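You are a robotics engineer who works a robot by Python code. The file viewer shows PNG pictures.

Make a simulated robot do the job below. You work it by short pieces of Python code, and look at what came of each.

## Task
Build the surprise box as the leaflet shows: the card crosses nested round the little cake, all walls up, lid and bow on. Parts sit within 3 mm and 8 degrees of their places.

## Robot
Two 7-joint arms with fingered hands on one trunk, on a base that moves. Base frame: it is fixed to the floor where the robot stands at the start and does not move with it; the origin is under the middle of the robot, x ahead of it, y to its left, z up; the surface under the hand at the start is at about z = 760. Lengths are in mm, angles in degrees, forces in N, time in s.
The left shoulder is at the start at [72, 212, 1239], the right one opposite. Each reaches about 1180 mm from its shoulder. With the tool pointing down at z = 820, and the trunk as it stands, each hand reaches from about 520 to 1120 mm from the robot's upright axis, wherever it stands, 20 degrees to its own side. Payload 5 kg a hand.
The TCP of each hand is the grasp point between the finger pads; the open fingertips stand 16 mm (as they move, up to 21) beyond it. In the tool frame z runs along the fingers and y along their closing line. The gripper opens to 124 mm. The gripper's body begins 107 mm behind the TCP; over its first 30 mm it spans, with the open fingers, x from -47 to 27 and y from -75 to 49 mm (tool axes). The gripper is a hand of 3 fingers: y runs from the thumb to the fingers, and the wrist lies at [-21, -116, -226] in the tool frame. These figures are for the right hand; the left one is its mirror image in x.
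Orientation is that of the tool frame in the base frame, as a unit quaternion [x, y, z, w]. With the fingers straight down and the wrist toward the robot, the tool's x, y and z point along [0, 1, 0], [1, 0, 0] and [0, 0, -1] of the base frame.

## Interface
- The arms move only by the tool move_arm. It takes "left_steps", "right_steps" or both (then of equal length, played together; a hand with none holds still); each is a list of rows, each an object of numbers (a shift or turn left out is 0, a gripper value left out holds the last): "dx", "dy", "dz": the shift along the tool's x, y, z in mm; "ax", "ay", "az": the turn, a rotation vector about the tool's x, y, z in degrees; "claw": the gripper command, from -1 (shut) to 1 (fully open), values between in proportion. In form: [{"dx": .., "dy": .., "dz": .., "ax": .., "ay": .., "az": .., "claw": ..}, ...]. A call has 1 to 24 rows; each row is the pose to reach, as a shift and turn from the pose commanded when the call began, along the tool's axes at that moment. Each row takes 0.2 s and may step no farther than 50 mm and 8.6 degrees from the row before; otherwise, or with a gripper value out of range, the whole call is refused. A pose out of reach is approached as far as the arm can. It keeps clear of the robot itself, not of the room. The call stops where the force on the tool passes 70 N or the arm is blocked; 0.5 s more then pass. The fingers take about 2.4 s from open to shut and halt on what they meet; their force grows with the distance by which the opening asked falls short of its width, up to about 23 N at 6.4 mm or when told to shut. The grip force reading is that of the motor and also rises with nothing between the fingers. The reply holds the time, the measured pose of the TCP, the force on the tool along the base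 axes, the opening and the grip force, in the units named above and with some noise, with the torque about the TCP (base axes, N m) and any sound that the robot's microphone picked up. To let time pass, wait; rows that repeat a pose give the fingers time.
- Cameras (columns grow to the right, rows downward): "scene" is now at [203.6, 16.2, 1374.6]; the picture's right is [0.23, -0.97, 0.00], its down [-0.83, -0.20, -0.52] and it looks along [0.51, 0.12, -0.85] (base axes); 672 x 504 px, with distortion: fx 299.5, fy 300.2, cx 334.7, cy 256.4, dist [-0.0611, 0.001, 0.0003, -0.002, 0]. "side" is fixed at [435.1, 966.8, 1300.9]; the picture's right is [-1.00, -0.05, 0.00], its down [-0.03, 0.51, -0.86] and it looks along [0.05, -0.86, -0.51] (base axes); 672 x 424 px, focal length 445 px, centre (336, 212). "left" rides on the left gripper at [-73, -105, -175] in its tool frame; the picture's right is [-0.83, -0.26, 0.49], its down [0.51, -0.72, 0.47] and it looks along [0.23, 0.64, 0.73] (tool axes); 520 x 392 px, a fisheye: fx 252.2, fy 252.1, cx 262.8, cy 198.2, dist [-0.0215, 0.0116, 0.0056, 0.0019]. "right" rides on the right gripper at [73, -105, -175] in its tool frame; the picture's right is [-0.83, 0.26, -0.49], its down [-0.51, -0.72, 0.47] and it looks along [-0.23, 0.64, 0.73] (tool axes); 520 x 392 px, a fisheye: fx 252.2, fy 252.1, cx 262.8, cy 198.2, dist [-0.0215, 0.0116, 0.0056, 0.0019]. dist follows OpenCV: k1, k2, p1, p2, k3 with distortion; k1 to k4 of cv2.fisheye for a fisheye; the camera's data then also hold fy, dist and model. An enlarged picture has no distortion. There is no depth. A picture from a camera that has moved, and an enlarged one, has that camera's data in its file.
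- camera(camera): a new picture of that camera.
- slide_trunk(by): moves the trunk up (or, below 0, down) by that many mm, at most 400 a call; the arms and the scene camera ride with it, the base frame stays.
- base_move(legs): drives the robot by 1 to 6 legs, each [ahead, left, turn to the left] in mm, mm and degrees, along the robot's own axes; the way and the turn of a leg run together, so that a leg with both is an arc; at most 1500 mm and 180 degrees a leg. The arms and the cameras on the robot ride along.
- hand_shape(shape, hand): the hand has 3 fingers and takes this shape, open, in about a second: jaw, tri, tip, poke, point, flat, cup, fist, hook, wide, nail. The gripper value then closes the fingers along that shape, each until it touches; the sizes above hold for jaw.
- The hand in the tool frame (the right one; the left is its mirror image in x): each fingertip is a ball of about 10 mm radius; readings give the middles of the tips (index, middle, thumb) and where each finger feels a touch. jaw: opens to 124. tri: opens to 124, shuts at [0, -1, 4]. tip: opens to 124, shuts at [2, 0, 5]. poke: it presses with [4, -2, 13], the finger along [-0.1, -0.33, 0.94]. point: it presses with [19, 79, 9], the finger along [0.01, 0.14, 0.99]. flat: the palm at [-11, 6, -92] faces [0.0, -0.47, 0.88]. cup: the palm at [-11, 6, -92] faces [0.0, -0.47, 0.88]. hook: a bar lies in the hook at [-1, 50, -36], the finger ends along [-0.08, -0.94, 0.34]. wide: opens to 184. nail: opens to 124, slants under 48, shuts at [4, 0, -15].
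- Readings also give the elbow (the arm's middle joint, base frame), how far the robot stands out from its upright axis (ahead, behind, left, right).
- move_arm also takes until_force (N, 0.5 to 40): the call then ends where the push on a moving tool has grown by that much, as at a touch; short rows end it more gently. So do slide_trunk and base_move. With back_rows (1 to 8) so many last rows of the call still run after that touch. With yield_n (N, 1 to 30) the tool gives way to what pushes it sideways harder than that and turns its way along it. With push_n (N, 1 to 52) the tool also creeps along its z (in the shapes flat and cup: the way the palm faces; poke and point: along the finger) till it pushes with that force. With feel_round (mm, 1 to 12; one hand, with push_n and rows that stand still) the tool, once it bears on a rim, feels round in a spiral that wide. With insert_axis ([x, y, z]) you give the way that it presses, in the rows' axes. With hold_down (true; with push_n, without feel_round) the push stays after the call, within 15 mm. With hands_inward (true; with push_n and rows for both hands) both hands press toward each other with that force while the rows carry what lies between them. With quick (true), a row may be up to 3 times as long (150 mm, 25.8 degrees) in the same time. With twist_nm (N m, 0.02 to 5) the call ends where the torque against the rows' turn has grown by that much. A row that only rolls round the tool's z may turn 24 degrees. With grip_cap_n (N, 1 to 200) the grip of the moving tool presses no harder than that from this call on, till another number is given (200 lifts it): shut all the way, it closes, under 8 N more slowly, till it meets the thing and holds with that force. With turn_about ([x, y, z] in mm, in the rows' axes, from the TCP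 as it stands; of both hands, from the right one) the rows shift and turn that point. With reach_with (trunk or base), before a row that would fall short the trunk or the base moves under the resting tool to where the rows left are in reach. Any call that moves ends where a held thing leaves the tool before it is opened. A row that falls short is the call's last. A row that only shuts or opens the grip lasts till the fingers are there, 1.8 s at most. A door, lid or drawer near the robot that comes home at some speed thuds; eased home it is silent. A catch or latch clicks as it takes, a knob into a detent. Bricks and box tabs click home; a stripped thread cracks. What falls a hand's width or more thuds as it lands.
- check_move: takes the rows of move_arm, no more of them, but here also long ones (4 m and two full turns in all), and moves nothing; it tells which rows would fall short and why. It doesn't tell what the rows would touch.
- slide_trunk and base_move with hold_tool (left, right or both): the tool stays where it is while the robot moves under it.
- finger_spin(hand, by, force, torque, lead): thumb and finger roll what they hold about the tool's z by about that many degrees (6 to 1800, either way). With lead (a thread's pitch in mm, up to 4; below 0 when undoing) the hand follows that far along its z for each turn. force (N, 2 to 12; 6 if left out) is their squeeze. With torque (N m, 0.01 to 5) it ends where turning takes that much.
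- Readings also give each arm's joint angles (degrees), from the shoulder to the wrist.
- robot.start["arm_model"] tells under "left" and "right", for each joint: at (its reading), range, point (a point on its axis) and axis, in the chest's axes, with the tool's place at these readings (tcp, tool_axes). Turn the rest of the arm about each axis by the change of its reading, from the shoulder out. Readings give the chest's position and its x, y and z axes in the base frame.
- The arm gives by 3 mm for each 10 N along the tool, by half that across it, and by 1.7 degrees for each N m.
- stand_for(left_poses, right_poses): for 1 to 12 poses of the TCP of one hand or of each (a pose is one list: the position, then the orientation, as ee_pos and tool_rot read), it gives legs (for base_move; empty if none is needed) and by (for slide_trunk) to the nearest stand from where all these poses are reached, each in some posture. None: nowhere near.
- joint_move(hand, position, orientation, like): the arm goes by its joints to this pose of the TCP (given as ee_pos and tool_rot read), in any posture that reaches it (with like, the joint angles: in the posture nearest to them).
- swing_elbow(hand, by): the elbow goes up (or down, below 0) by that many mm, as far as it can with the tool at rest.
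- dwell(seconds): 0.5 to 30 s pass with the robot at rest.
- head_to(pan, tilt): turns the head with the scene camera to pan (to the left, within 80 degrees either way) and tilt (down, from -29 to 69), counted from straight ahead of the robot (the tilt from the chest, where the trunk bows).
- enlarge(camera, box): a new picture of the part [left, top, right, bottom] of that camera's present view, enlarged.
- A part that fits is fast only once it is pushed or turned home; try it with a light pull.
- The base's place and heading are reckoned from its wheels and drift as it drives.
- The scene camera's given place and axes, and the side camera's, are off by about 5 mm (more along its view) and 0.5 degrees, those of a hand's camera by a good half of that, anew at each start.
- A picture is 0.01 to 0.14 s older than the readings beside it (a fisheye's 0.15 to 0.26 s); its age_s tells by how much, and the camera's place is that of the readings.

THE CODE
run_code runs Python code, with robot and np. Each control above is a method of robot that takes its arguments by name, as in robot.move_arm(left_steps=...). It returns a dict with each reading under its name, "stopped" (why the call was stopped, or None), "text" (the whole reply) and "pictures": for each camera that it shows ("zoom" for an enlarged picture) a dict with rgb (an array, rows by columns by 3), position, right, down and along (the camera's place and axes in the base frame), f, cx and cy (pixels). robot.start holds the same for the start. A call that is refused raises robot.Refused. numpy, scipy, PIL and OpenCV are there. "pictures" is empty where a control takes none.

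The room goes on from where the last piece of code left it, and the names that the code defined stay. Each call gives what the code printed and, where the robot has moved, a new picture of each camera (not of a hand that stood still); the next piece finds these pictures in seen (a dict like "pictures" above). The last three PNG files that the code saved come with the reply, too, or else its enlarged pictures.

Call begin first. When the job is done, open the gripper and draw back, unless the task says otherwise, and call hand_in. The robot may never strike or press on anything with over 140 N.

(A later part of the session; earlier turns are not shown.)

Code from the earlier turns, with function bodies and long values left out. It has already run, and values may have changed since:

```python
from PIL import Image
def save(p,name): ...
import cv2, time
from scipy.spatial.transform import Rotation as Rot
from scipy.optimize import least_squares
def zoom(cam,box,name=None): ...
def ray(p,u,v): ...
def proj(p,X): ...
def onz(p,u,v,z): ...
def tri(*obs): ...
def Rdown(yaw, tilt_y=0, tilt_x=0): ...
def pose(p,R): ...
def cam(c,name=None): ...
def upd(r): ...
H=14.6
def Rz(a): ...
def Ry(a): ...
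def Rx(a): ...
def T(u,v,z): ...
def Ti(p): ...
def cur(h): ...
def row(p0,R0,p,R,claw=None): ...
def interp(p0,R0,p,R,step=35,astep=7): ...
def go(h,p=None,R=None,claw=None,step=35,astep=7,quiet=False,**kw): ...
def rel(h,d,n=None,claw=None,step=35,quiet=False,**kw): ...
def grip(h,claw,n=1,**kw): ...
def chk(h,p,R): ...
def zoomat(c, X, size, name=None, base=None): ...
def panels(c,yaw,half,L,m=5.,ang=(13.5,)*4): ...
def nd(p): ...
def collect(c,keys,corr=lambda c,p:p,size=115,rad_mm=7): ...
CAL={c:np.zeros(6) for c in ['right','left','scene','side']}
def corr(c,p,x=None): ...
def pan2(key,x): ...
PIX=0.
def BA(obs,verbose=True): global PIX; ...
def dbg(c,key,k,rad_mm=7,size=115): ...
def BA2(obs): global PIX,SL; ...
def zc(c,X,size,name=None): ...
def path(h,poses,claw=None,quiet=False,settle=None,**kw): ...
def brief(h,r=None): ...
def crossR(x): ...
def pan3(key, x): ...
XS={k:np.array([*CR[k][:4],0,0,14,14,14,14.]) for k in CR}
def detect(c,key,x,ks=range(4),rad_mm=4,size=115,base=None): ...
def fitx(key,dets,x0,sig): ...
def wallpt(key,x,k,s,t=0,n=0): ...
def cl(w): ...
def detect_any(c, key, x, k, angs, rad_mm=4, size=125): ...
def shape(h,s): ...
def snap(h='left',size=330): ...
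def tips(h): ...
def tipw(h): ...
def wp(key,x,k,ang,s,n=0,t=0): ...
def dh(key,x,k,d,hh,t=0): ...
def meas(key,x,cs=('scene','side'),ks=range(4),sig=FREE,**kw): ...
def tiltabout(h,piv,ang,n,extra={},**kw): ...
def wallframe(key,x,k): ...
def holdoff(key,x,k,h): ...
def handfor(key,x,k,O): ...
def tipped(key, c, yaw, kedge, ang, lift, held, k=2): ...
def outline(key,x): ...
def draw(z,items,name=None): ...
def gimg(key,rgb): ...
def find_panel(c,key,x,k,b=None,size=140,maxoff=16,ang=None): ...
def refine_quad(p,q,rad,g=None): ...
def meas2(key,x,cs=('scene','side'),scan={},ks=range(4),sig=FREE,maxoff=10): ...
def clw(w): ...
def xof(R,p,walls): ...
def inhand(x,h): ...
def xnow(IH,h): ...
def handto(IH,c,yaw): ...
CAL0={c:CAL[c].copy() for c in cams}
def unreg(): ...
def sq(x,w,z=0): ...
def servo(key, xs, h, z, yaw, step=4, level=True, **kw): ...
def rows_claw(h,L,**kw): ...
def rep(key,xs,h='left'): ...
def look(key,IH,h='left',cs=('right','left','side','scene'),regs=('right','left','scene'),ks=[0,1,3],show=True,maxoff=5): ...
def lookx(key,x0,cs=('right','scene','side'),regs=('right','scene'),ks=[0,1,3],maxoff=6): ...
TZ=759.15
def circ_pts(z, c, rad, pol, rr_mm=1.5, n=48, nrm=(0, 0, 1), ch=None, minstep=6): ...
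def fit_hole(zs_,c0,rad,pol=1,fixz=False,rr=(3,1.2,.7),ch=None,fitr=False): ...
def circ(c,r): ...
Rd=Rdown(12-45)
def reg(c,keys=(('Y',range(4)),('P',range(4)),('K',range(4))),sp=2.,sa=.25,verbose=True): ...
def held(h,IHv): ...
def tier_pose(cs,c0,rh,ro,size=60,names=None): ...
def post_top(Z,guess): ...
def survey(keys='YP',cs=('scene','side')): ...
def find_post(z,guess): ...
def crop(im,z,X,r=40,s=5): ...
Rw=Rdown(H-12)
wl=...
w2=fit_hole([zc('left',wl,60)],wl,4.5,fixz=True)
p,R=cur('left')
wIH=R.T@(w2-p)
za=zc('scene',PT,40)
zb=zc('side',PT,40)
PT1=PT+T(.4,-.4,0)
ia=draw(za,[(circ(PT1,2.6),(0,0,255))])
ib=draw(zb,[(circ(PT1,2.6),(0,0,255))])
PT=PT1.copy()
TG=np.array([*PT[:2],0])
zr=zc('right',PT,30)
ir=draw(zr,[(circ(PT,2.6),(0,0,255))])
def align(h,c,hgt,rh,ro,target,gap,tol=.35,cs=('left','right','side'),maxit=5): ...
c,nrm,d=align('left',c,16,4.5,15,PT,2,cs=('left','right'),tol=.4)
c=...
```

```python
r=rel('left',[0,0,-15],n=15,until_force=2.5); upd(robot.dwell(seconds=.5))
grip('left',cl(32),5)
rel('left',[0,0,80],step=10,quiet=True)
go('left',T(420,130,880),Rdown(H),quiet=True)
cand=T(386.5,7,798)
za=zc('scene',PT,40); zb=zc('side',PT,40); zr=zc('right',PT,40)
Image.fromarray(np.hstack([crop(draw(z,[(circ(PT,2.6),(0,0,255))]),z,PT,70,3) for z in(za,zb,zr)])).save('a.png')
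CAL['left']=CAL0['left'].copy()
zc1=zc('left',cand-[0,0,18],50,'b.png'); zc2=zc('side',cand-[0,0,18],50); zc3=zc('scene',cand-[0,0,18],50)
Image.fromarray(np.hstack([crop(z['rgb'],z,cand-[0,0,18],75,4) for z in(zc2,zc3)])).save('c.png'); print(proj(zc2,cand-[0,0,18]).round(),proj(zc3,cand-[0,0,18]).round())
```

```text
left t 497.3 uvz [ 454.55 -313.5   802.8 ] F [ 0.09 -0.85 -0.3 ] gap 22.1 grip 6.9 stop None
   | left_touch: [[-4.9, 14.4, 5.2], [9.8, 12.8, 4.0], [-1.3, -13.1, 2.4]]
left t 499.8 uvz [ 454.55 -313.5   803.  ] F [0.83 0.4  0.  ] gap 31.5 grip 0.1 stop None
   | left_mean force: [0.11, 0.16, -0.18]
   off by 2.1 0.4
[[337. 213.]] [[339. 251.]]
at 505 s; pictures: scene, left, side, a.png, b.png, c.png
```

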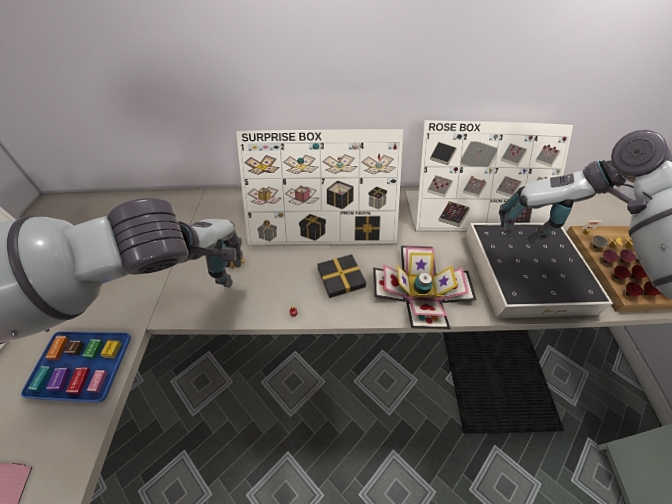

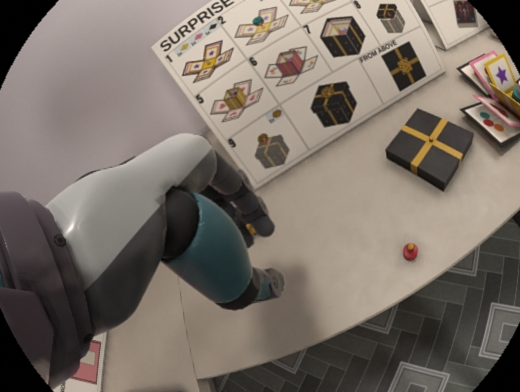

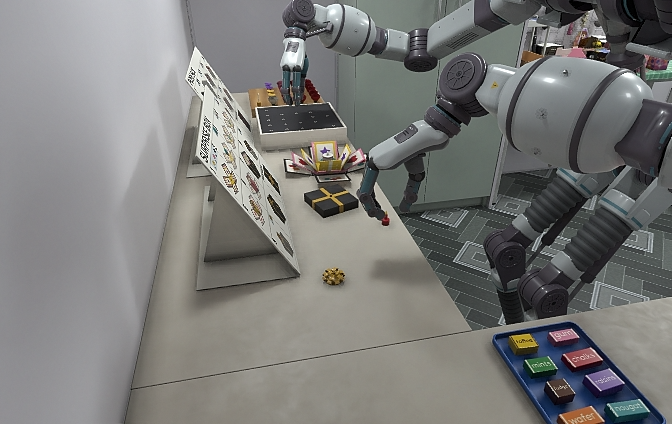

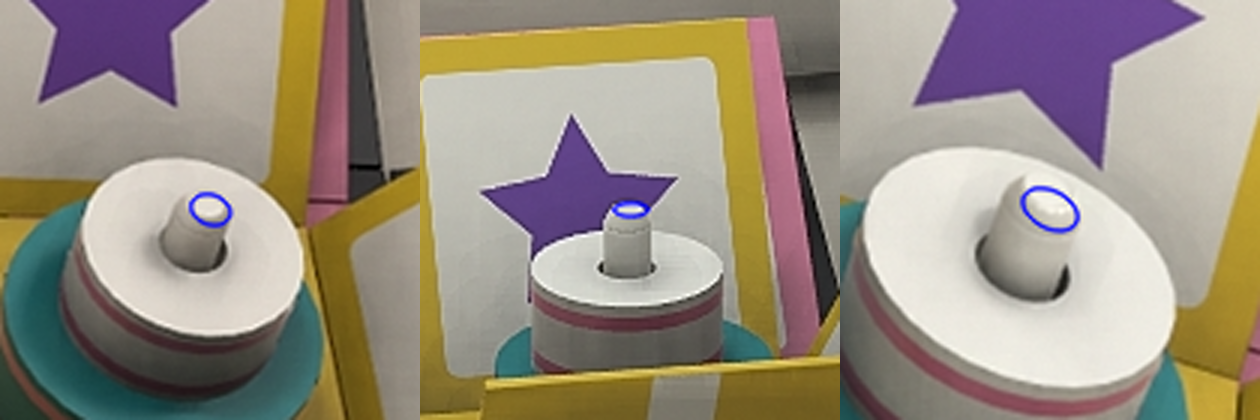

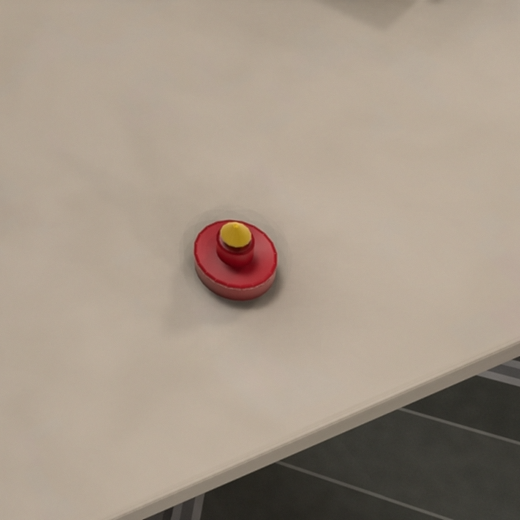

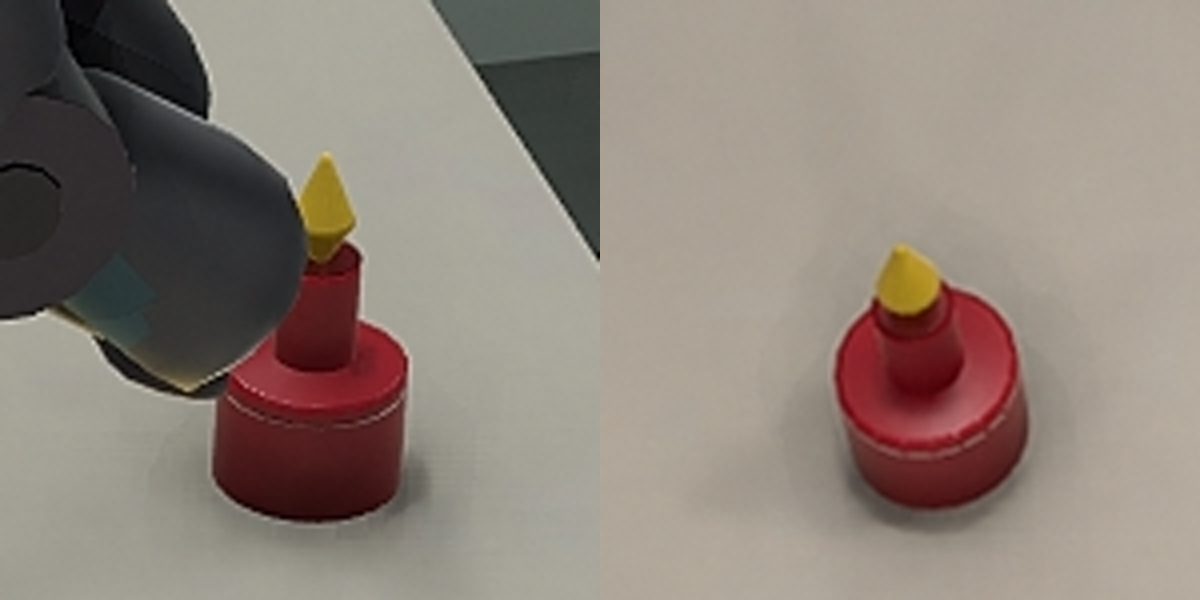

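```python
tipc,e_=tri((zc2,343.25,176),(zc3,339,237)); print(Ti(tipc),e_)
red=lambda a:a[:,:,0]-a[:,:,1]
ims=[]
for z in(zc2,zc3,zc1):
    b=np.array([*tipc[:2],TZ]); im=draw(z,[(circ(b,9),(0,255,0)),(circ(b+[0,0,14],9),(0,255,255)),(circ(b+[0,0,26],3.8),(0,255,0))]); ims.append(crop(im,z,b+[0,0,18],75,3))
Image.fromarray(np.hstack(ims)).save('a.png')
PT=PT+T(.45,.55,0); TG=np.array([*PT[:2],0]); reg('right',keys=(('Y',range(4)),('P',[3])))
survey('Y',cs=('scene',)); reg('right',keys=(('Y',range(4)),))
za=zc('scene',PT,40); zb=zc('side',PT,40); zr=zc('right',PT,40)
Image.fromarray(np.hstack([crop(draw(z,[(circ(PT,2.6),(0,0,255))]),z,PT,40,5) for z in(za,zb,zr)])).save('b.png')
```

```text
[384.4    5.   794.48] [0.0, 0.0]
reg right [ 0.02  1.27 -2.75 -0.08  0.07 -0.07] [('Y0', 0.22), ('Y2', 0.2)]
Y uvz [ 457.42 -311.42  763.18] ypr [12.05 -0.01  0.01] walls [51.3  54.17 61.44 53.74] [('sc0', 0.09), ('sc1', 0.23), ('sc3', 0.21)]
reg right [-0.    0.58 -1.39 -0.03  0.13 -0.14] [('Y0', 0.17), ('Y2', 0.12)]
at 505 s; pictures: a.png, b.png
```

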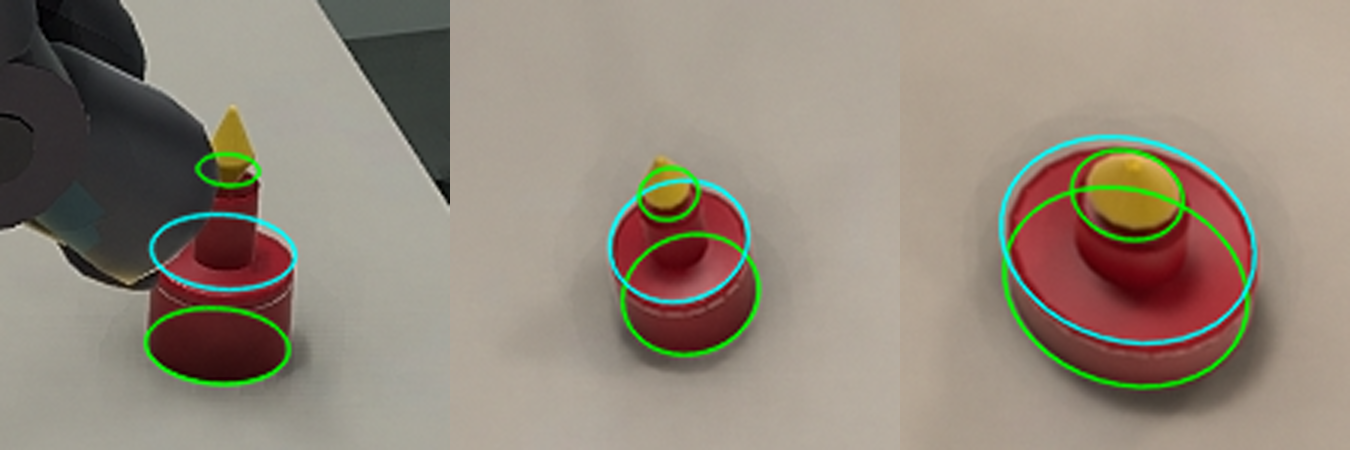

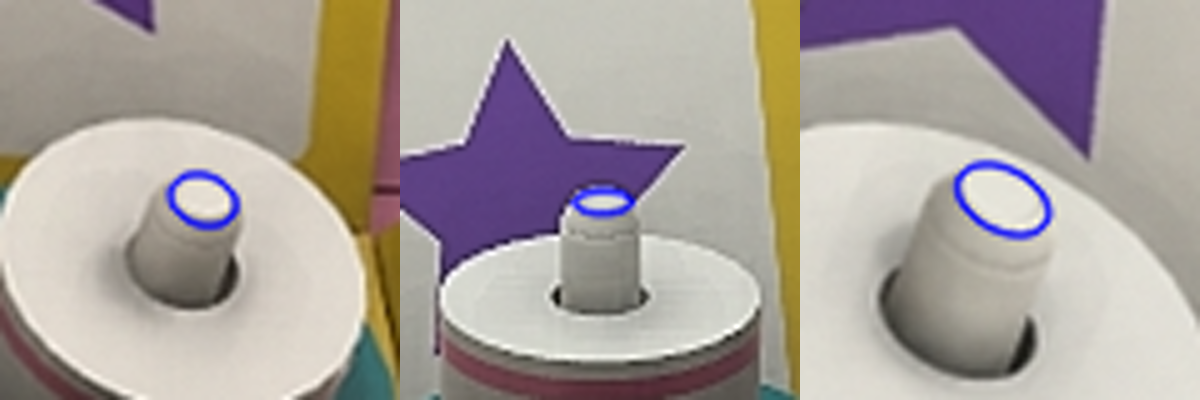

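```python
shape('left','tri'); 
for w in(12,32): grip('left',cl(w),4,grip_cap_n=200); print(tips('left').tolist())
cb=np.array([*tipc[:2],TZ]); Rc=Rdown(H-20)
print(chk('left',cb+[0,0,17],Rc).split('\n')[0])
go('left',cb+[0,0,90]-Rc@[2.5,1,0],Rc,quiet=True); go('left',cb+[0,0,58]-Rc@[2.5,1,0],Rc,step=8)
z=zc('left',cb+[0,0,15],50); draw(z,[(circ(cb,9),(0,255,0)),(circ(cb+[0,0,12],9),(0,255,255)),([cb+[0,0,35.3]],(0,0,255))],'a.png'); print(proj(z,cb+[0,0,35.3]))
```

```text
tri 117.1 [[-11.7, 69.4, 3.4], [12.2, 70.2, 5.1], [-1.7, -70.9, 1.8]]
left t 509.4 uvz [419.57 131.38 880.8 ] F [ 0.15  0.17 -0.3 ] gap 10.4 grip 0.1 stop None
   | left_mean force: [0.14, 0.15, 0.15]
[[-13.0, 15.0, 5.0], [12.4, 15.2, 5.1], [0.0, -17.4, 4.2]]
left t 511.2 uvz [419.57 131.38 880.8 ] F [-0.38  0.51  0.7 ] gap 29.3 grip 0.1 stop None
   | left_mean force: [-0.17, 0.06, 0.14]
[[-13.1, 24.9, 4.8], [11.3, 25.3, 5.0], [-0.2, -25.9, 3.3]]
every row is in reach
   off by 3.5 0.2
left t 514.4 uvz [381.24   2.48 818.9 ] F [-0.22 -0.05  0.2 ] gap 29.4 grip 0.1 stop None
   | left_mean force: [0.16, 0.2, -0.37]
   off by 2.3 0.1
[[199.97 213.76]]
at 514 s; pictures: scene, left, side, a.png
```

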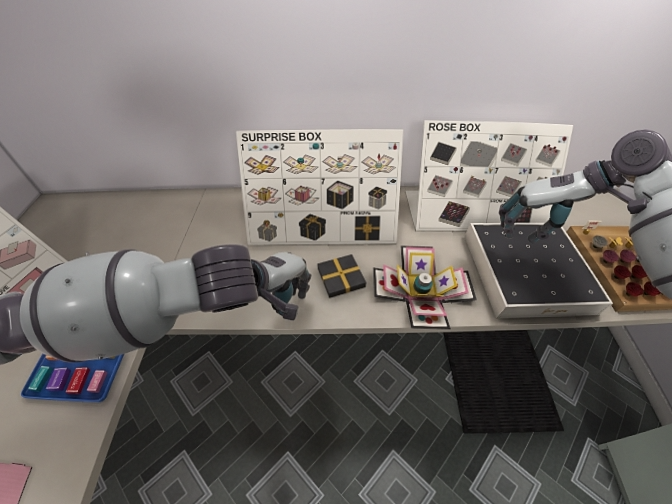

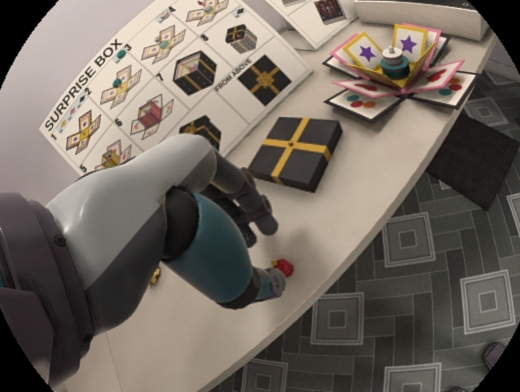

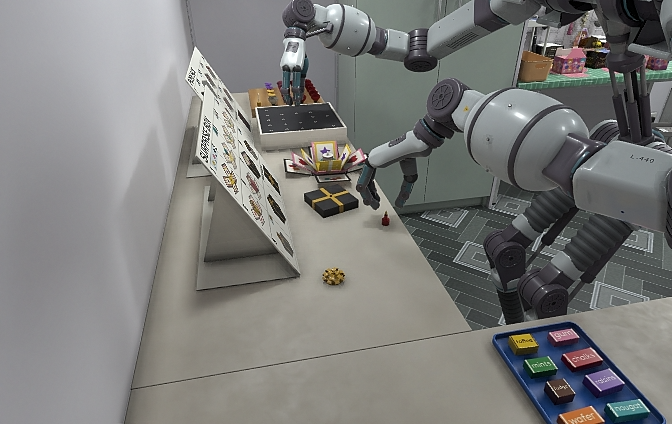

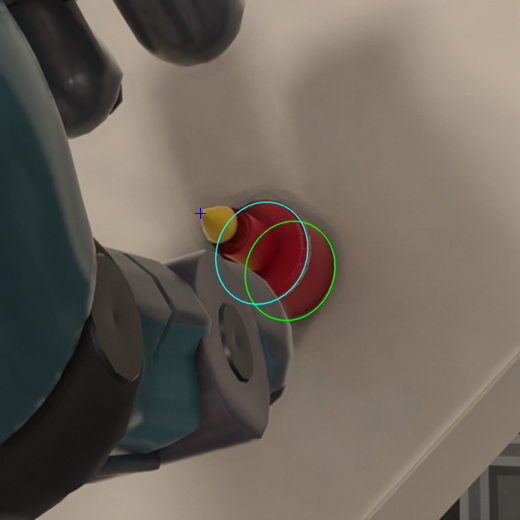

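```python
gp=cb+[0,0,17]-Rc@[-.3,1.5,0]
go('left',gp+[0,0,25],Rc,step=6,quiet=True); go('left',gp+[0,0,6],Rc,step=5)
z=zc('left',cb+[0,0,15],50); draw(z,[(circ(cb,9),(0,255,0)),(circ(cb+[0,0,12],9),(0,255,255))],'a.png')
p,_=cur('left'); d=gp-p; d[2]=0
r=rel('left',d+[0,0,-10],n=12,until_force=2.5); r=upd(robot.dwell(seconds=.5)); brief('left',r)
zc('side',cb+[0,0,15],60,'b.png');
```

```text
left t 517.0 uvz [381.62   7.14 782.6 ] F [-0.46  0.22  0.1 ] gap 29.4 grip 0.0 stop None
   | left_mean force: [-0.46, 0.23, -0.32]
   off by 2.0 0.1
left t 519.8 uvz [384.07   4.22 777.3 ] F [ 0.7  -0.08 -0.2 ] gap 29.9 grip 0.1 stop stopped in row 12 (left hand): the force on the tool changed by as much as was asked; the commanded pose now lies on the row's line, as far along as the tool got
   | left_touch: [-, -, [-4.8, -30.8, 16.9]]
   | stopped in row 12 (left hand): the force on the tool changed by as much as was asked; the commanded pose now lies on the row's line, as far along as the tool got
left t 520.3 uvz [384.07   4.22 777.1 ] F [0.03 0.51 0.  ] gap 33.3 grip 0.2 stop None
   | left_mean force: [0.04, 0.2, 0.14]
at 520 s; pictures: scene, left, side, a.png, b.png
```

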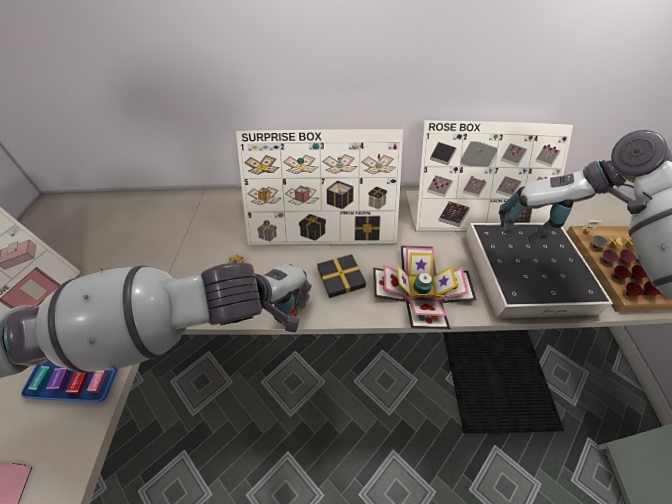

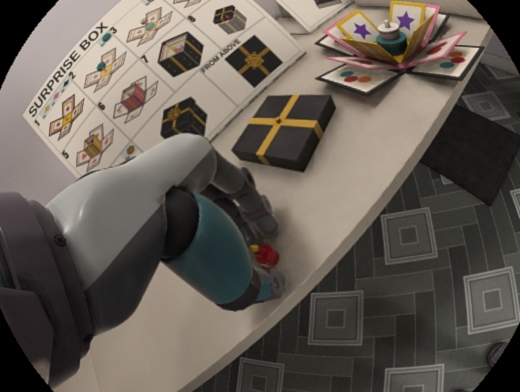

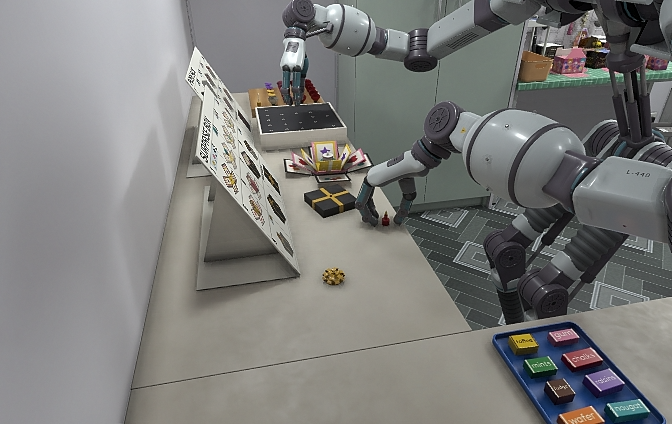

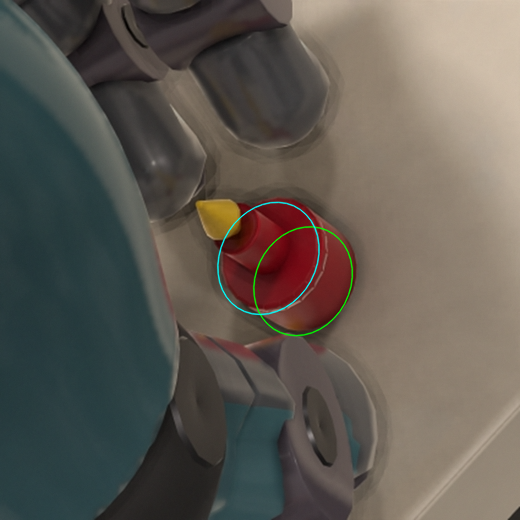

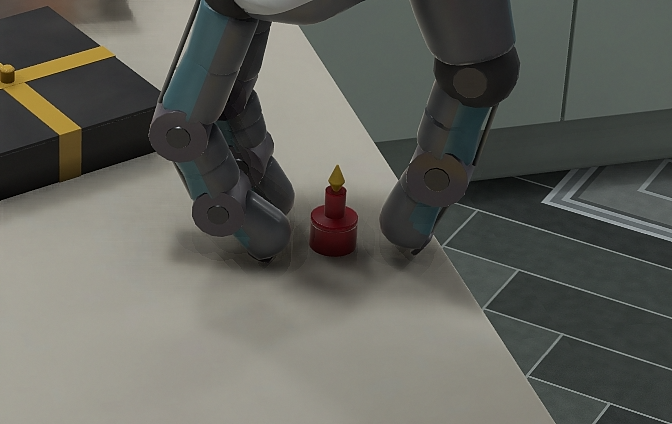

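```python
r=grip('left',cl(20),1,grip_cap_n=4); r=grip('left',-1,5,grip_cap_n=4); print(tips('left').tolist())
z=zc('left',cb+[0,0,15],50); draw(z,[(circ(cb,9),(0,255,0)),(circ(cb+[0,0,12],9),(0,255,255))],'a.png'); zc('side',cb+[0,0,15],60,'b.png');
```

```text
left t 521.4 uvz [384.89   6.18 777.  ] F [-0.85  0.32 -0.4 ] gap 22.3 grip 0.1 stop None
   | left_mean force: [0.18, 0.04, 0.08]
left t 523.0 uvz [384.79   6.21 777.2 ] F [ 0.46 -0.22  2.2 ] gap 9.1 grip 2.9 stop None
   | left_mean force: [0.05, 0.17, 0.37]
   | left_touch: [[-7.6, 6.5, 5.5], [5.0, 7.1, 5.0], [0.4, -8.2, 3.7]]
[[-12.0, 11.9, 4.7], [12.2, 12.7, 3.9], [0.9, -16.9, 2.7]]
at 523 s; pictures: scene, left, side, a.png, b.png
```

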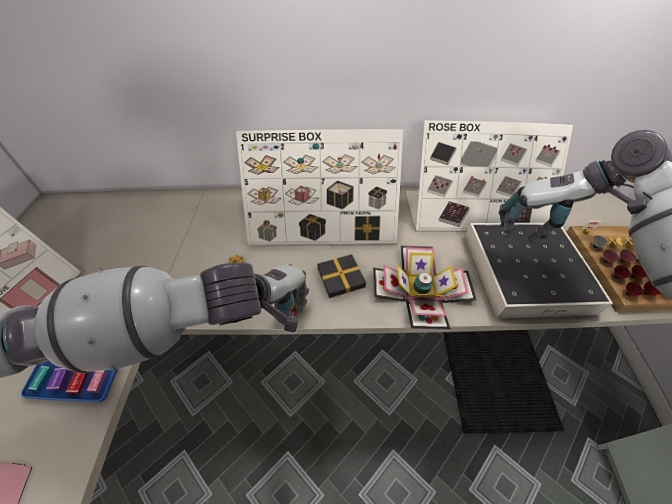

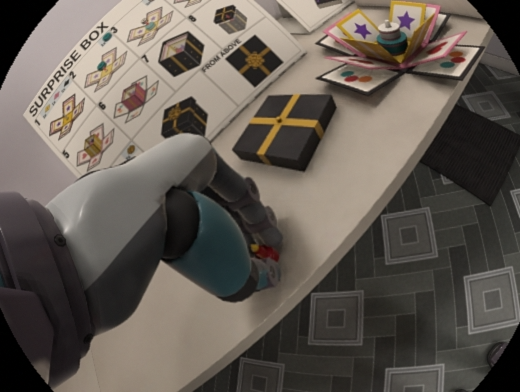

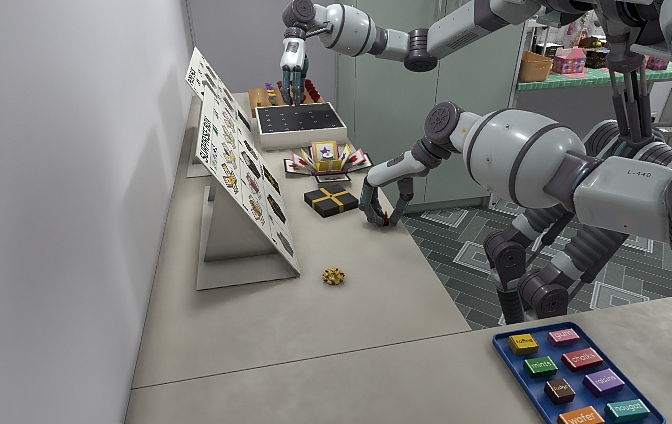

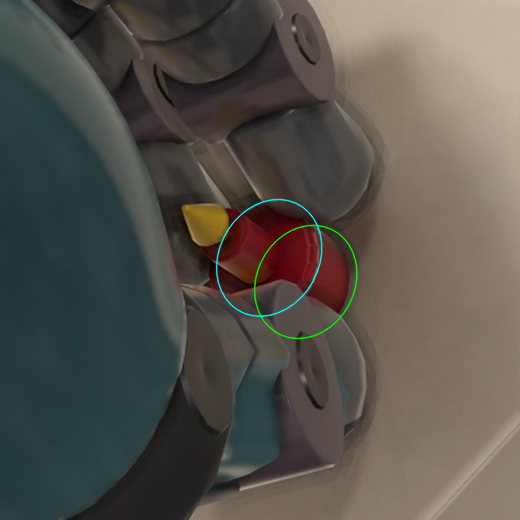

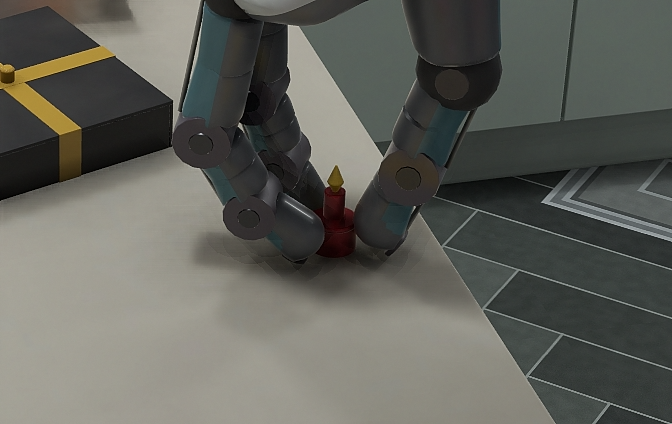

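```python
p,R=cur('left'); cIH=R.T@(cb+T(.0,.6,0)-p)
rel('left',[0,0,8],n=4); r=rel('left',T(25,20,4),n=5); print(tips('left').tolist())
b=held('left',cIH)
z=zc('left',b+[0,0,15],50); draw(z,[(circ(b,9),(0,255,0)),(circ(b+[0,0,12],9),(0,255,255))],'a.png'); z=zc('side',b+[0,0,15],60); Image.fromarray(crop(z['rgb'],z,b+[0,0,15],75,4)).save('b.png')
```

```text
left t 524.3 uvz [383.86   5.83 784.2 ] F [-1.07 -0.14  0.3 ] gap 8.7 grip 2.7 stop None
   | left_mean force: [-0.22, -0.07, -0.04]
   | left_touch: [[-6.7, 7.2, 5.9], [6.2, 7.2, 4.5], [0.1, -8.5, 4.3]]
left t 525.8 uvz [409.35  25.13 789.2 ] F [ 0.08  0.29 -0.6 ] gap 6.6 grip 3.1 stop None
   | left_mean force: [0.29, -0.09, -0.03]
   | left_touch: [[-7.0, 7.8, 6.5], [5.6, 7.1, 6.2], [0.0, -8.1, 4.8]]
[[-13.0, 12.1, 4.8], [12.5, 12.9, 5.4], [0.1, -16.7, 3.5]]
at 526 s; pictures: scene, left, side, a.png, b.png
```

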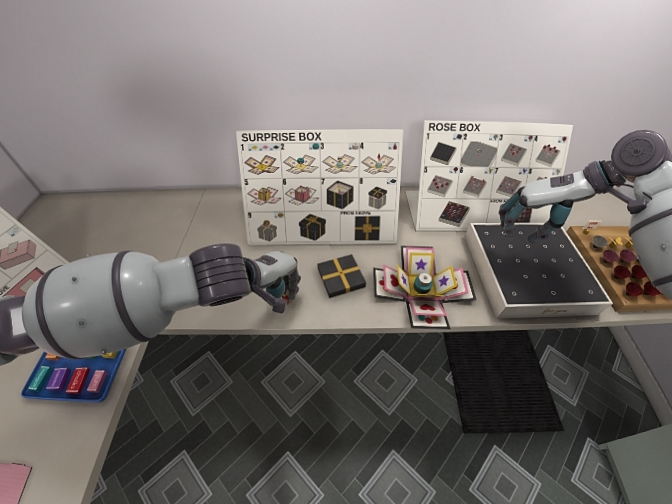

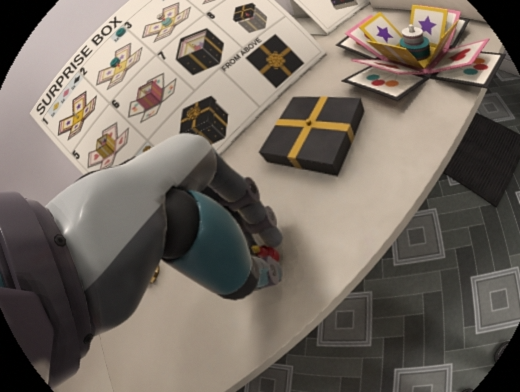

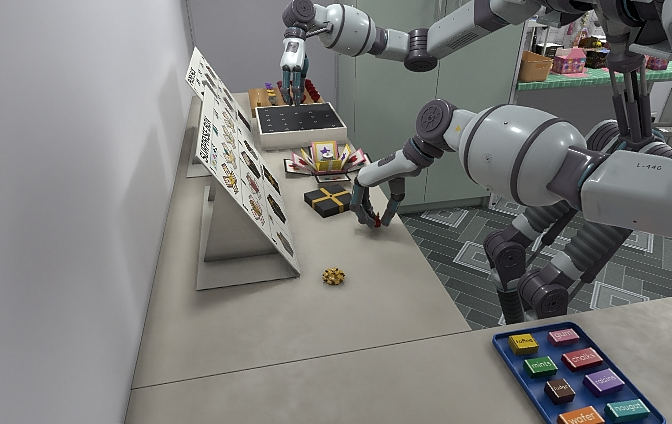

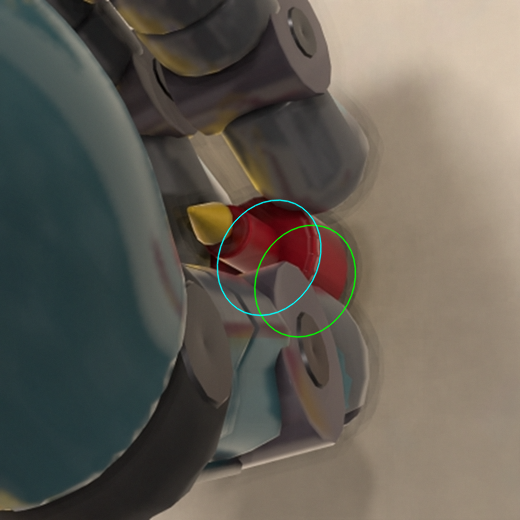

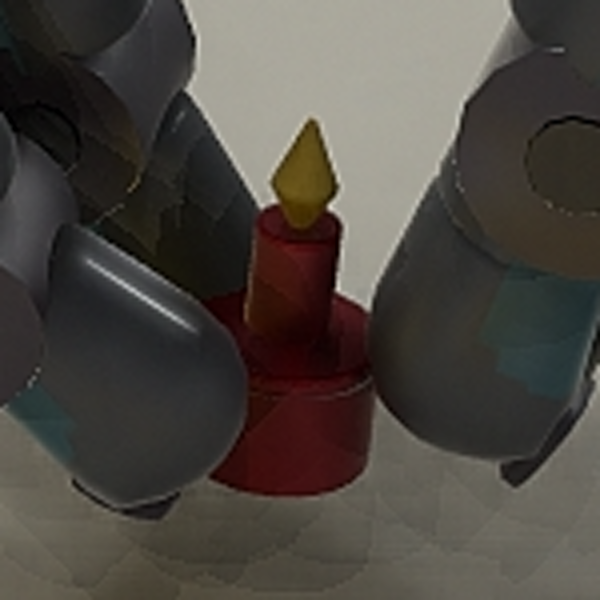

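```python
def flame_px(z):
    a=z['rgb'].astype(float); m=((a[:,:,0]>1.0*a[:,:,1])&(a[:,:,1]>1.7*a[:,:,2])&(a[:,:,1]>.62*a[:,:,0])&(a[:,:,1]>45)).astype(np.uint8)
    return m
def flame_c(z,X,r=25):
    m=flame_px(z); n,lab,st,cen=cv2.connectedComponentsWithStats(m); uv=proj(z,X)[0]
    k=[i for i in range(1,n) if st[i,4]>25]; 
    if not k: return None
    i=min(k,key=lambda i:np.linalg.norm(cen[i]-uv)); return cen[i],st[i,4]
for i in range(3):
    z=zc('left',held('left',cIH)+[0,0,15],50); c_,A=flame_c(z,held('left',cIH)+[0,0,28]); print((c_-[z['cx'],z['cy']])/z['f']*200,A)
    r=rel('left',T(0,8*(-1)**i,0),n=6)
```

```text
[-5.42 41.  ] 1341
left t 527.5 uvz [408.49  33.31 789.5 ] F [-0.13 -0.48 -0.1 ] gap 6.6 grip 3.1 stop None
   | left_mean force: [-0.45, -0.08, -0.17]
   | left_touch: [[-6.8, 7.2, 5.6], [6.1, 7.0, 6.3], [0.3, -8.5, 5.1]]
[-5.45 40.98] 1379
left t 529.2 uvz [408.57  24.92 789.  ] F [0.44 0.09 0.4 ] gap 6.6 grip 3.6 stop None
   | left_mean force: [-0.12, -0.05, -0.05]
   | left_touch: [[-7.1, 7.2, 6.4], [6.2, 7.4, 5.3], [-0.3, -8.2, 5.1]]
[-5.46 40.98] 1358
left t 531.3 uvz [408.94  32.26 788.2 ] F [-0.31  0.8  -0.4 ] gap 8.8 grip 3.6 stop None
   | left_mean force: [0.41, 0.24, -0.03]
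   | left_touch: [[-7.0, 7.4, 5.1], [6.3, 6.9, 4.9], [-0.1, -7.5, 4.1]]
at 531 s; pictures: scene, left, side, 2041_zoom.png, 2044_zoom.png, 2047_zoom.png
```

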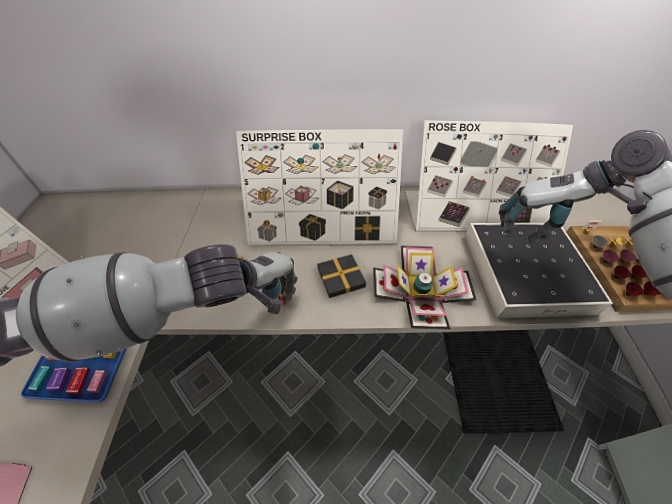

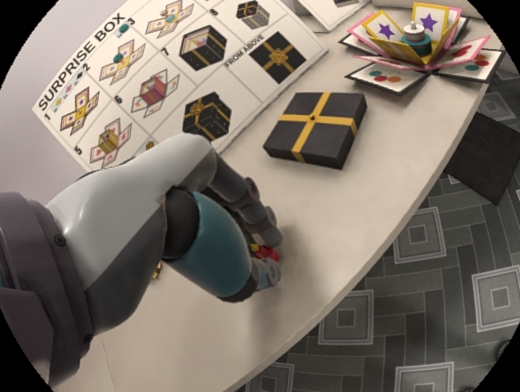

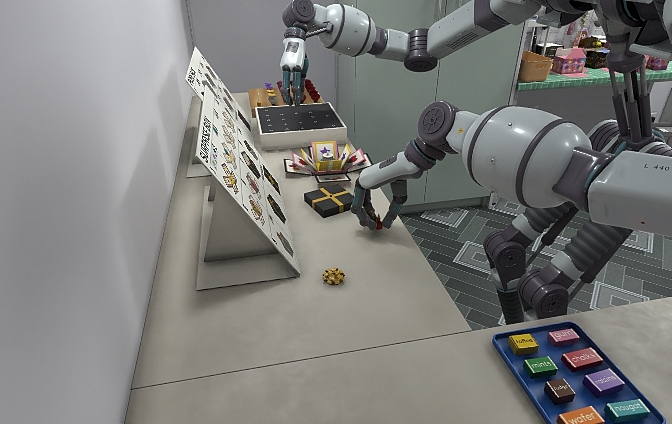

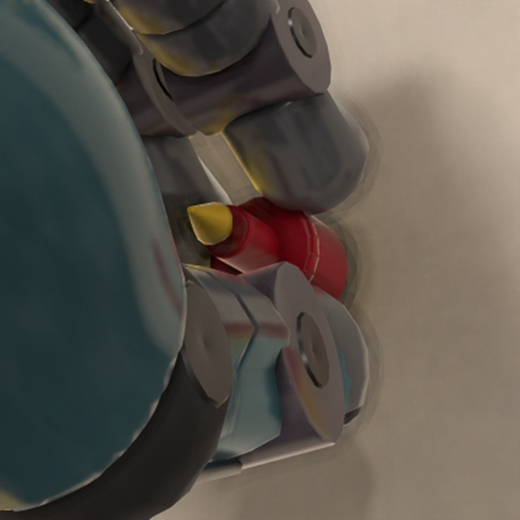

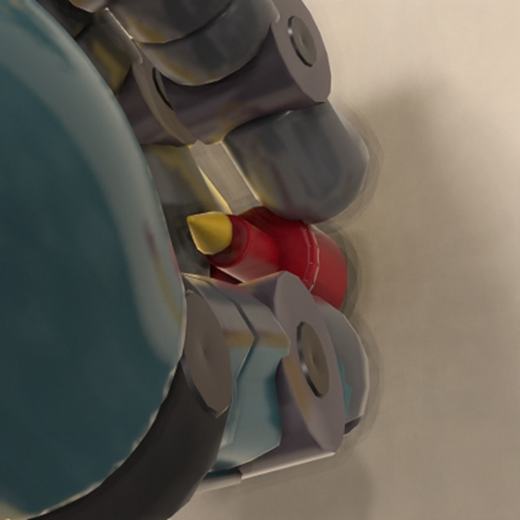

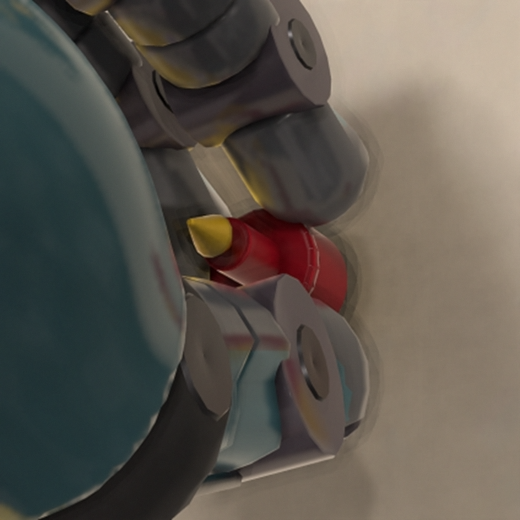

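```python
rel('left',T(20,0,80),step=14,quiet=True)
Rk=Rdown(12)
go('left',TG+[0,0,860]-Rk@cIH,Rk,step=18,quiet=True)
go('left',TG+[0,0,818]-Rk@cIH,Rk,step=8)
reg('left',keys=(('Y',range(4)),('P',[2]))); reg('right',keys=(('Y',range(4)),))
def showc(b,nrm=np.array([0,0,1.]),name='a.png',cs=('left','right','side')):
    ims=[]; Z=[]
    for cc in cs:
        z=zc(cc,b+[0,0,10],40); Z.append(z); im=draw(z,[(circ(b,9),(0,255,0)),([b+nrm*35.3],(0,0,255)),(circ(PT,2.6),(0,0,255))])
        r=int(27*z['f']/((b-z['position'])@z['along'])); u,v=proj(z,b+[0,0,12])[0].round().astype(int)
        M=np.array([[440/(2*r),0,-(u-r)*440/(2*r)],[0,440/(2*r),-(v-r)*440/(2*r)]]); z['M']=M; ims.append(cv2.warpAffine(im,M,(440,440),flags=cv2.INTER_CUBIC))
    Image.fromarray(np.hstack(ims)).save(name); return Z
b=held('left',cIH); Z=showc(b)
```

```text
off by 3.7 0.4
left t 539.5 uvz [ 455.4  -311.45  835.4 ] F [ 0.16 -0.56  0.  ] gap 7.5 grip 3.7 stop None
   | left_mean force: [-0.09, 0.1, -0.03]
   | left_touch: [[-7.2, 7.2, 5.0], [5.6, 6.3, 7.3], [-1.9, -8.1, 4.7]]
reg left [-0.73  0.94 -1.59 -0.01 -0.03 -0.48] [('Y2', 0.2), ('Y3', 0.25)]
reg right [-0.25 -0.27 -1.5  -0.04  0.14 -0.16] [('Y0', 0.18), ('Y2', 0.11)]
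at 540 s; pictures: scene, left, side, a.png
```

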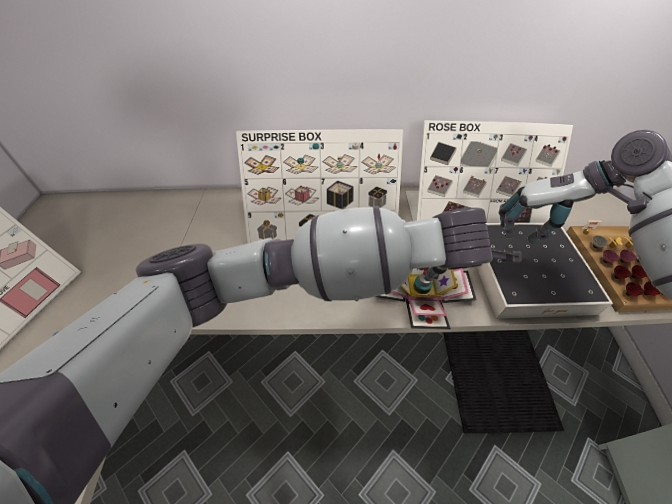

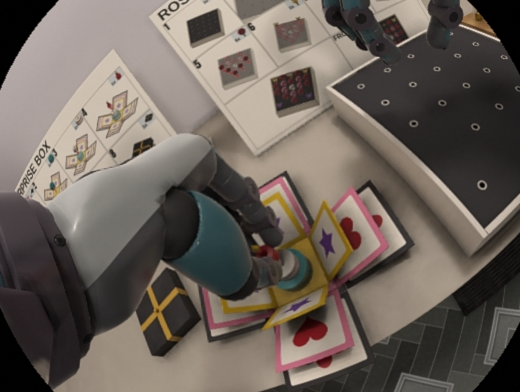

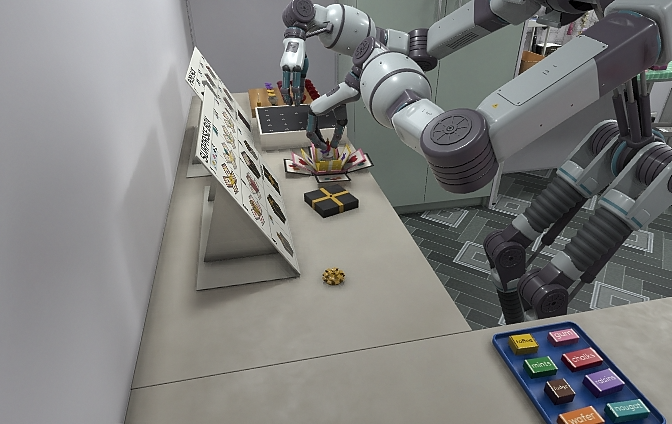

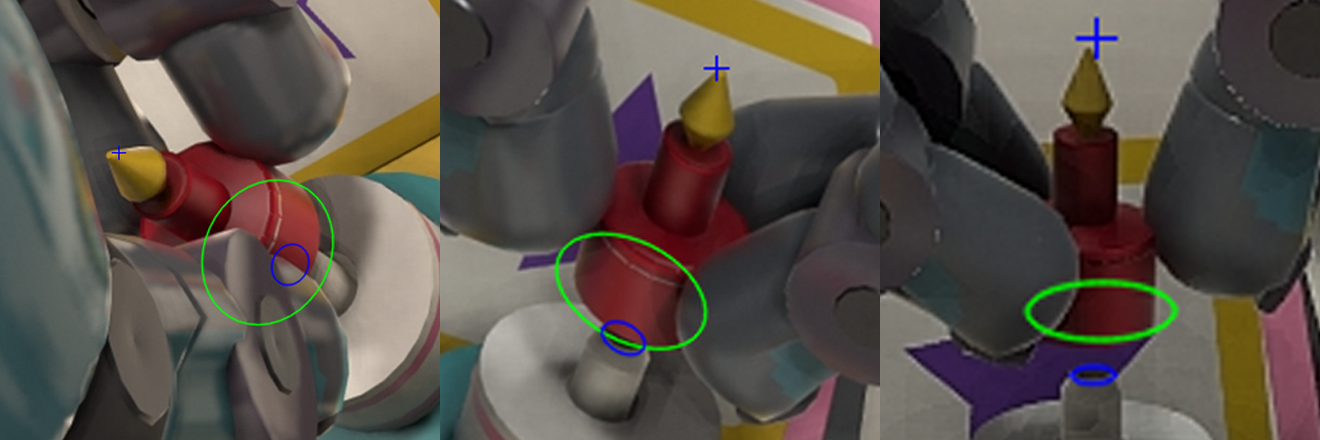

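```python
def unc(z,u,v): M=z['M']; return ((u-M[0,2])/M[0,0]+PIX,(v-M[1,2])/M[1,1]+PIX)
tp_,e1=tri(*[(z,*unc(z,*a)) for z,a in zip(Z,[(107,154),(281,70),(209,47)])])
st_,e2=tri(*[(z,*unc(z,*a)) for z,a in zip(Z,[(169,182),(258,141),(205,133)])])
print(Ti(tp_),e1,Ti(st_),e2,Ti(PT))
def candle_fit(Z,b0,n0,tipobs=None):
    x=np.r_[b0,n0[:2]/n0[2]]
    for rr in(1.6,.8):
        n=np.r_[x[3:5],1.]; n/=np.linalg.norm(n); E=[]
        for z in Z:
            v=z['position']-x[:3]
            for hh,rad,side in[(0,9,1),(12,9,-1),(23.5,3.75,-1)]:
                c_=x[:3]+n*hh
                for uv in circ_pts(z,c_,rad,-1,rr,n=60,nrm=n,ch=lambda a:255*(a[:,:,0]-a[:,:,1])/(a[:,:,0]+a[:,:,1]+20),minstep=14):
                    o,d=ray(z,*uv); X=o+d*((c_-o)@n)/(d@n)
                    if side*((X-c_)@(v-n*(v@n)))>0: E.append((o,d,hh,rad))
        def res(x):
            n=np.r_[x[3:5],1.]; n/=np.linalg.norm(n); r=[]
            for o,d,hh,rad in E: c_=x[:3]+n*hh; X=o+d*((c_-o)@n)/(d@n); r.append((np.linalg.norm(X-c_)-rad)*abs(d@n)**.5)
            for z,uv in tipobs or []: o,d=ray(z,*uv); w=x[:3]+n*35.3-o; r+=list(3*(w-d*(w@d)))
            return np.array(r)
        x=least_squares(res,x,loss='cauchy',f_scale=.25).x
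    n=np.r_[x[3:5],1.]; n/=np.linalg.norm(n); print('candle base',Ti(x[:3]),'tilt',np.degrees(Ti(n)[:2]),len(E)); return x[:3],n
n0=np.array([0,0,1.])
b,n=candle_fit(Z,tp_-n0*35.3,n0,[(z,unc(z,*a)) for z,a in zip(Z,[(107,154),(281,70),(209,47)])])
def circn(c,r,n): e1=np.cross(n,[1,0,0]); e1/=np.linalg.norm(e1); e2=np.cross(n,e1); th=np.linspace(0,2*np.pi,40); return c+r*(np.outer(np.cos(th),e1)+np.outer(np.sin(th),e2))
Image.fromarray(np.hstack([cv2.warpAffine(draw(z,[(circn(b,9,n),(0,255,0)),(circn(b+12*n,9,n),(0,255,255)),(circn(b+23.5*n,3.75,n),(0,255,0)),([b+n*35.3],(0,0,255))]),z['M'],(440,440),flags=cv2.INTER_CUBIC) for z in Z])).save('a.png')
```

```text
[ 456.23 -310.82  851.96] [0.2, 0.4, 0.3] [ 456.53 -311.63  840.94] [0.6, 0.6, 0.5] [ 456.39 -311.73  809.18]
candle base [ 457.67 -310.93  816.86] tilt [-2.33  0.52] 105
at 540 s; pictures: a.png
```

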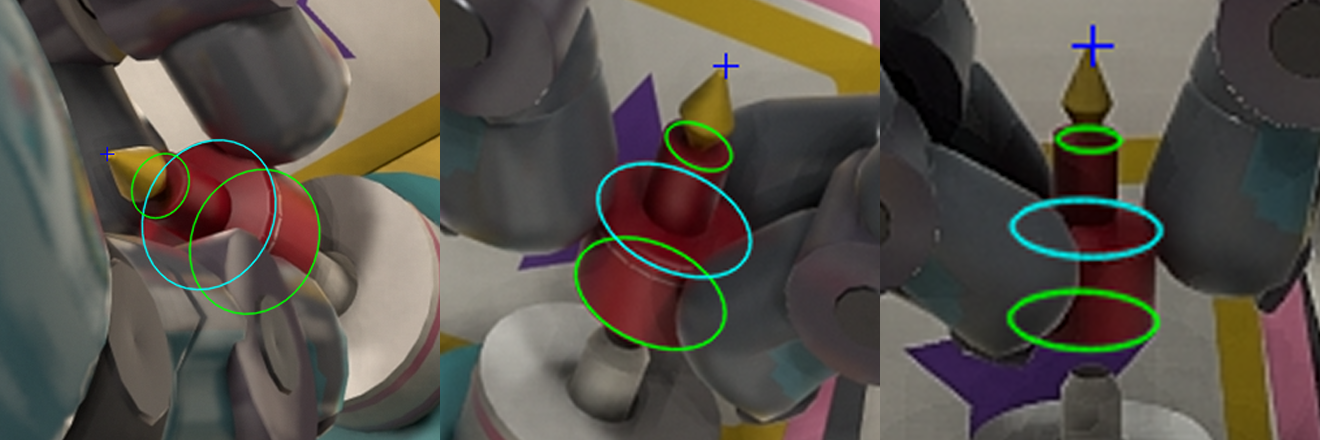

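```python
p,R=cur('left'); dR=Rot.from_rotvec(np.cross(n,[0,0,1.])).as_matrix()
TIPH=None
fo=[]
for z in Z:
    f=flame_c(z,b+n*29); fo.append(f[0]+PIX-proj(z,b+n*35.3)[0]); fo[-1]=fo[-1]/z['f']
def cmeas(b,n):
    reg('left',keys=(('Y',range(4)),('P',[2])),verbose=False)
    Z=[zc(cc,b+[0,0,10],40) for cc in('left','right','side')]; obs=[]
    for z,o in zip(Z,fo):
        f=flame_c(z,b+n*29)
        if f is not None and np.linalg.norm(f[0]-proj(z,b+n*29)[0])*((b-z['position'])@z['along'])/z['f']<4: obs.append((z,f[0]+PIX-o*z['f']))
    t,e=tri(*[(z,*uv) for z,uv in obs]); print('tip',Ti(t),e)
    return candle_fit(Z,t-n*35.3,n,obs)
tg=PT+[0,0,2.5]
go('left',tg+dR@(p-b),dR@R,step=2,quiet=True); b=tg.copy(); n=np.array([0,0,1.])
for it in range(5):
    b,n=cmeas(b,n); d=PT+[0,0,2]-b; print('  need',Ti(d))
    if np.linalg.norm(d[:2])<.4 or it==4: break
    if abs(d[2])<1.2: d[2]=0
    d[:2]*=.7; rel('left',d,quiet=True,settle=3); b=b+d
Z=showc(b,n)
```

```text
tip [ 455.86 -312.75  847.61] [0.2, 0.2, 0.1]
candle base [ 455.86 -313.01  812.63] tilt [-0.04  0.29] 113
  need [ 0.53  1.28 -1.45]
tip [ 455.76 -310.3   845.16] [1.3, 0.7, 1.6]
candle base [ 455.94 -311.63  811.05] tilt [0.92 1.17] 105
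  need [ 0.45 -0.1   0.13]
tip [ 456.68 -310.52  844.43] [1.1, 0.7, 1.4]
candle base [ 456.84 -311.78  810.09] tilt [0.83 1.46] 108
  need [-0.45  0.05  1.08]
tip [ 456.65 -310.63  844.33] [1.1, 0.6, 1.3]
candle base [ 456.78 -311.56  810.08] tilt [0.71 0.64] 105
  need [-0.39 -0.17  1.09]
tip [ 455.67 -311.48  844.21] [1.2, 0.7, 1.4]
candle base [ 455.78 -312.57  810.04] tilt [0.82 0.92] 102
  need [0.61 0.84 1.13]
at 544 s; pictures: scene, left, side, a.png
```

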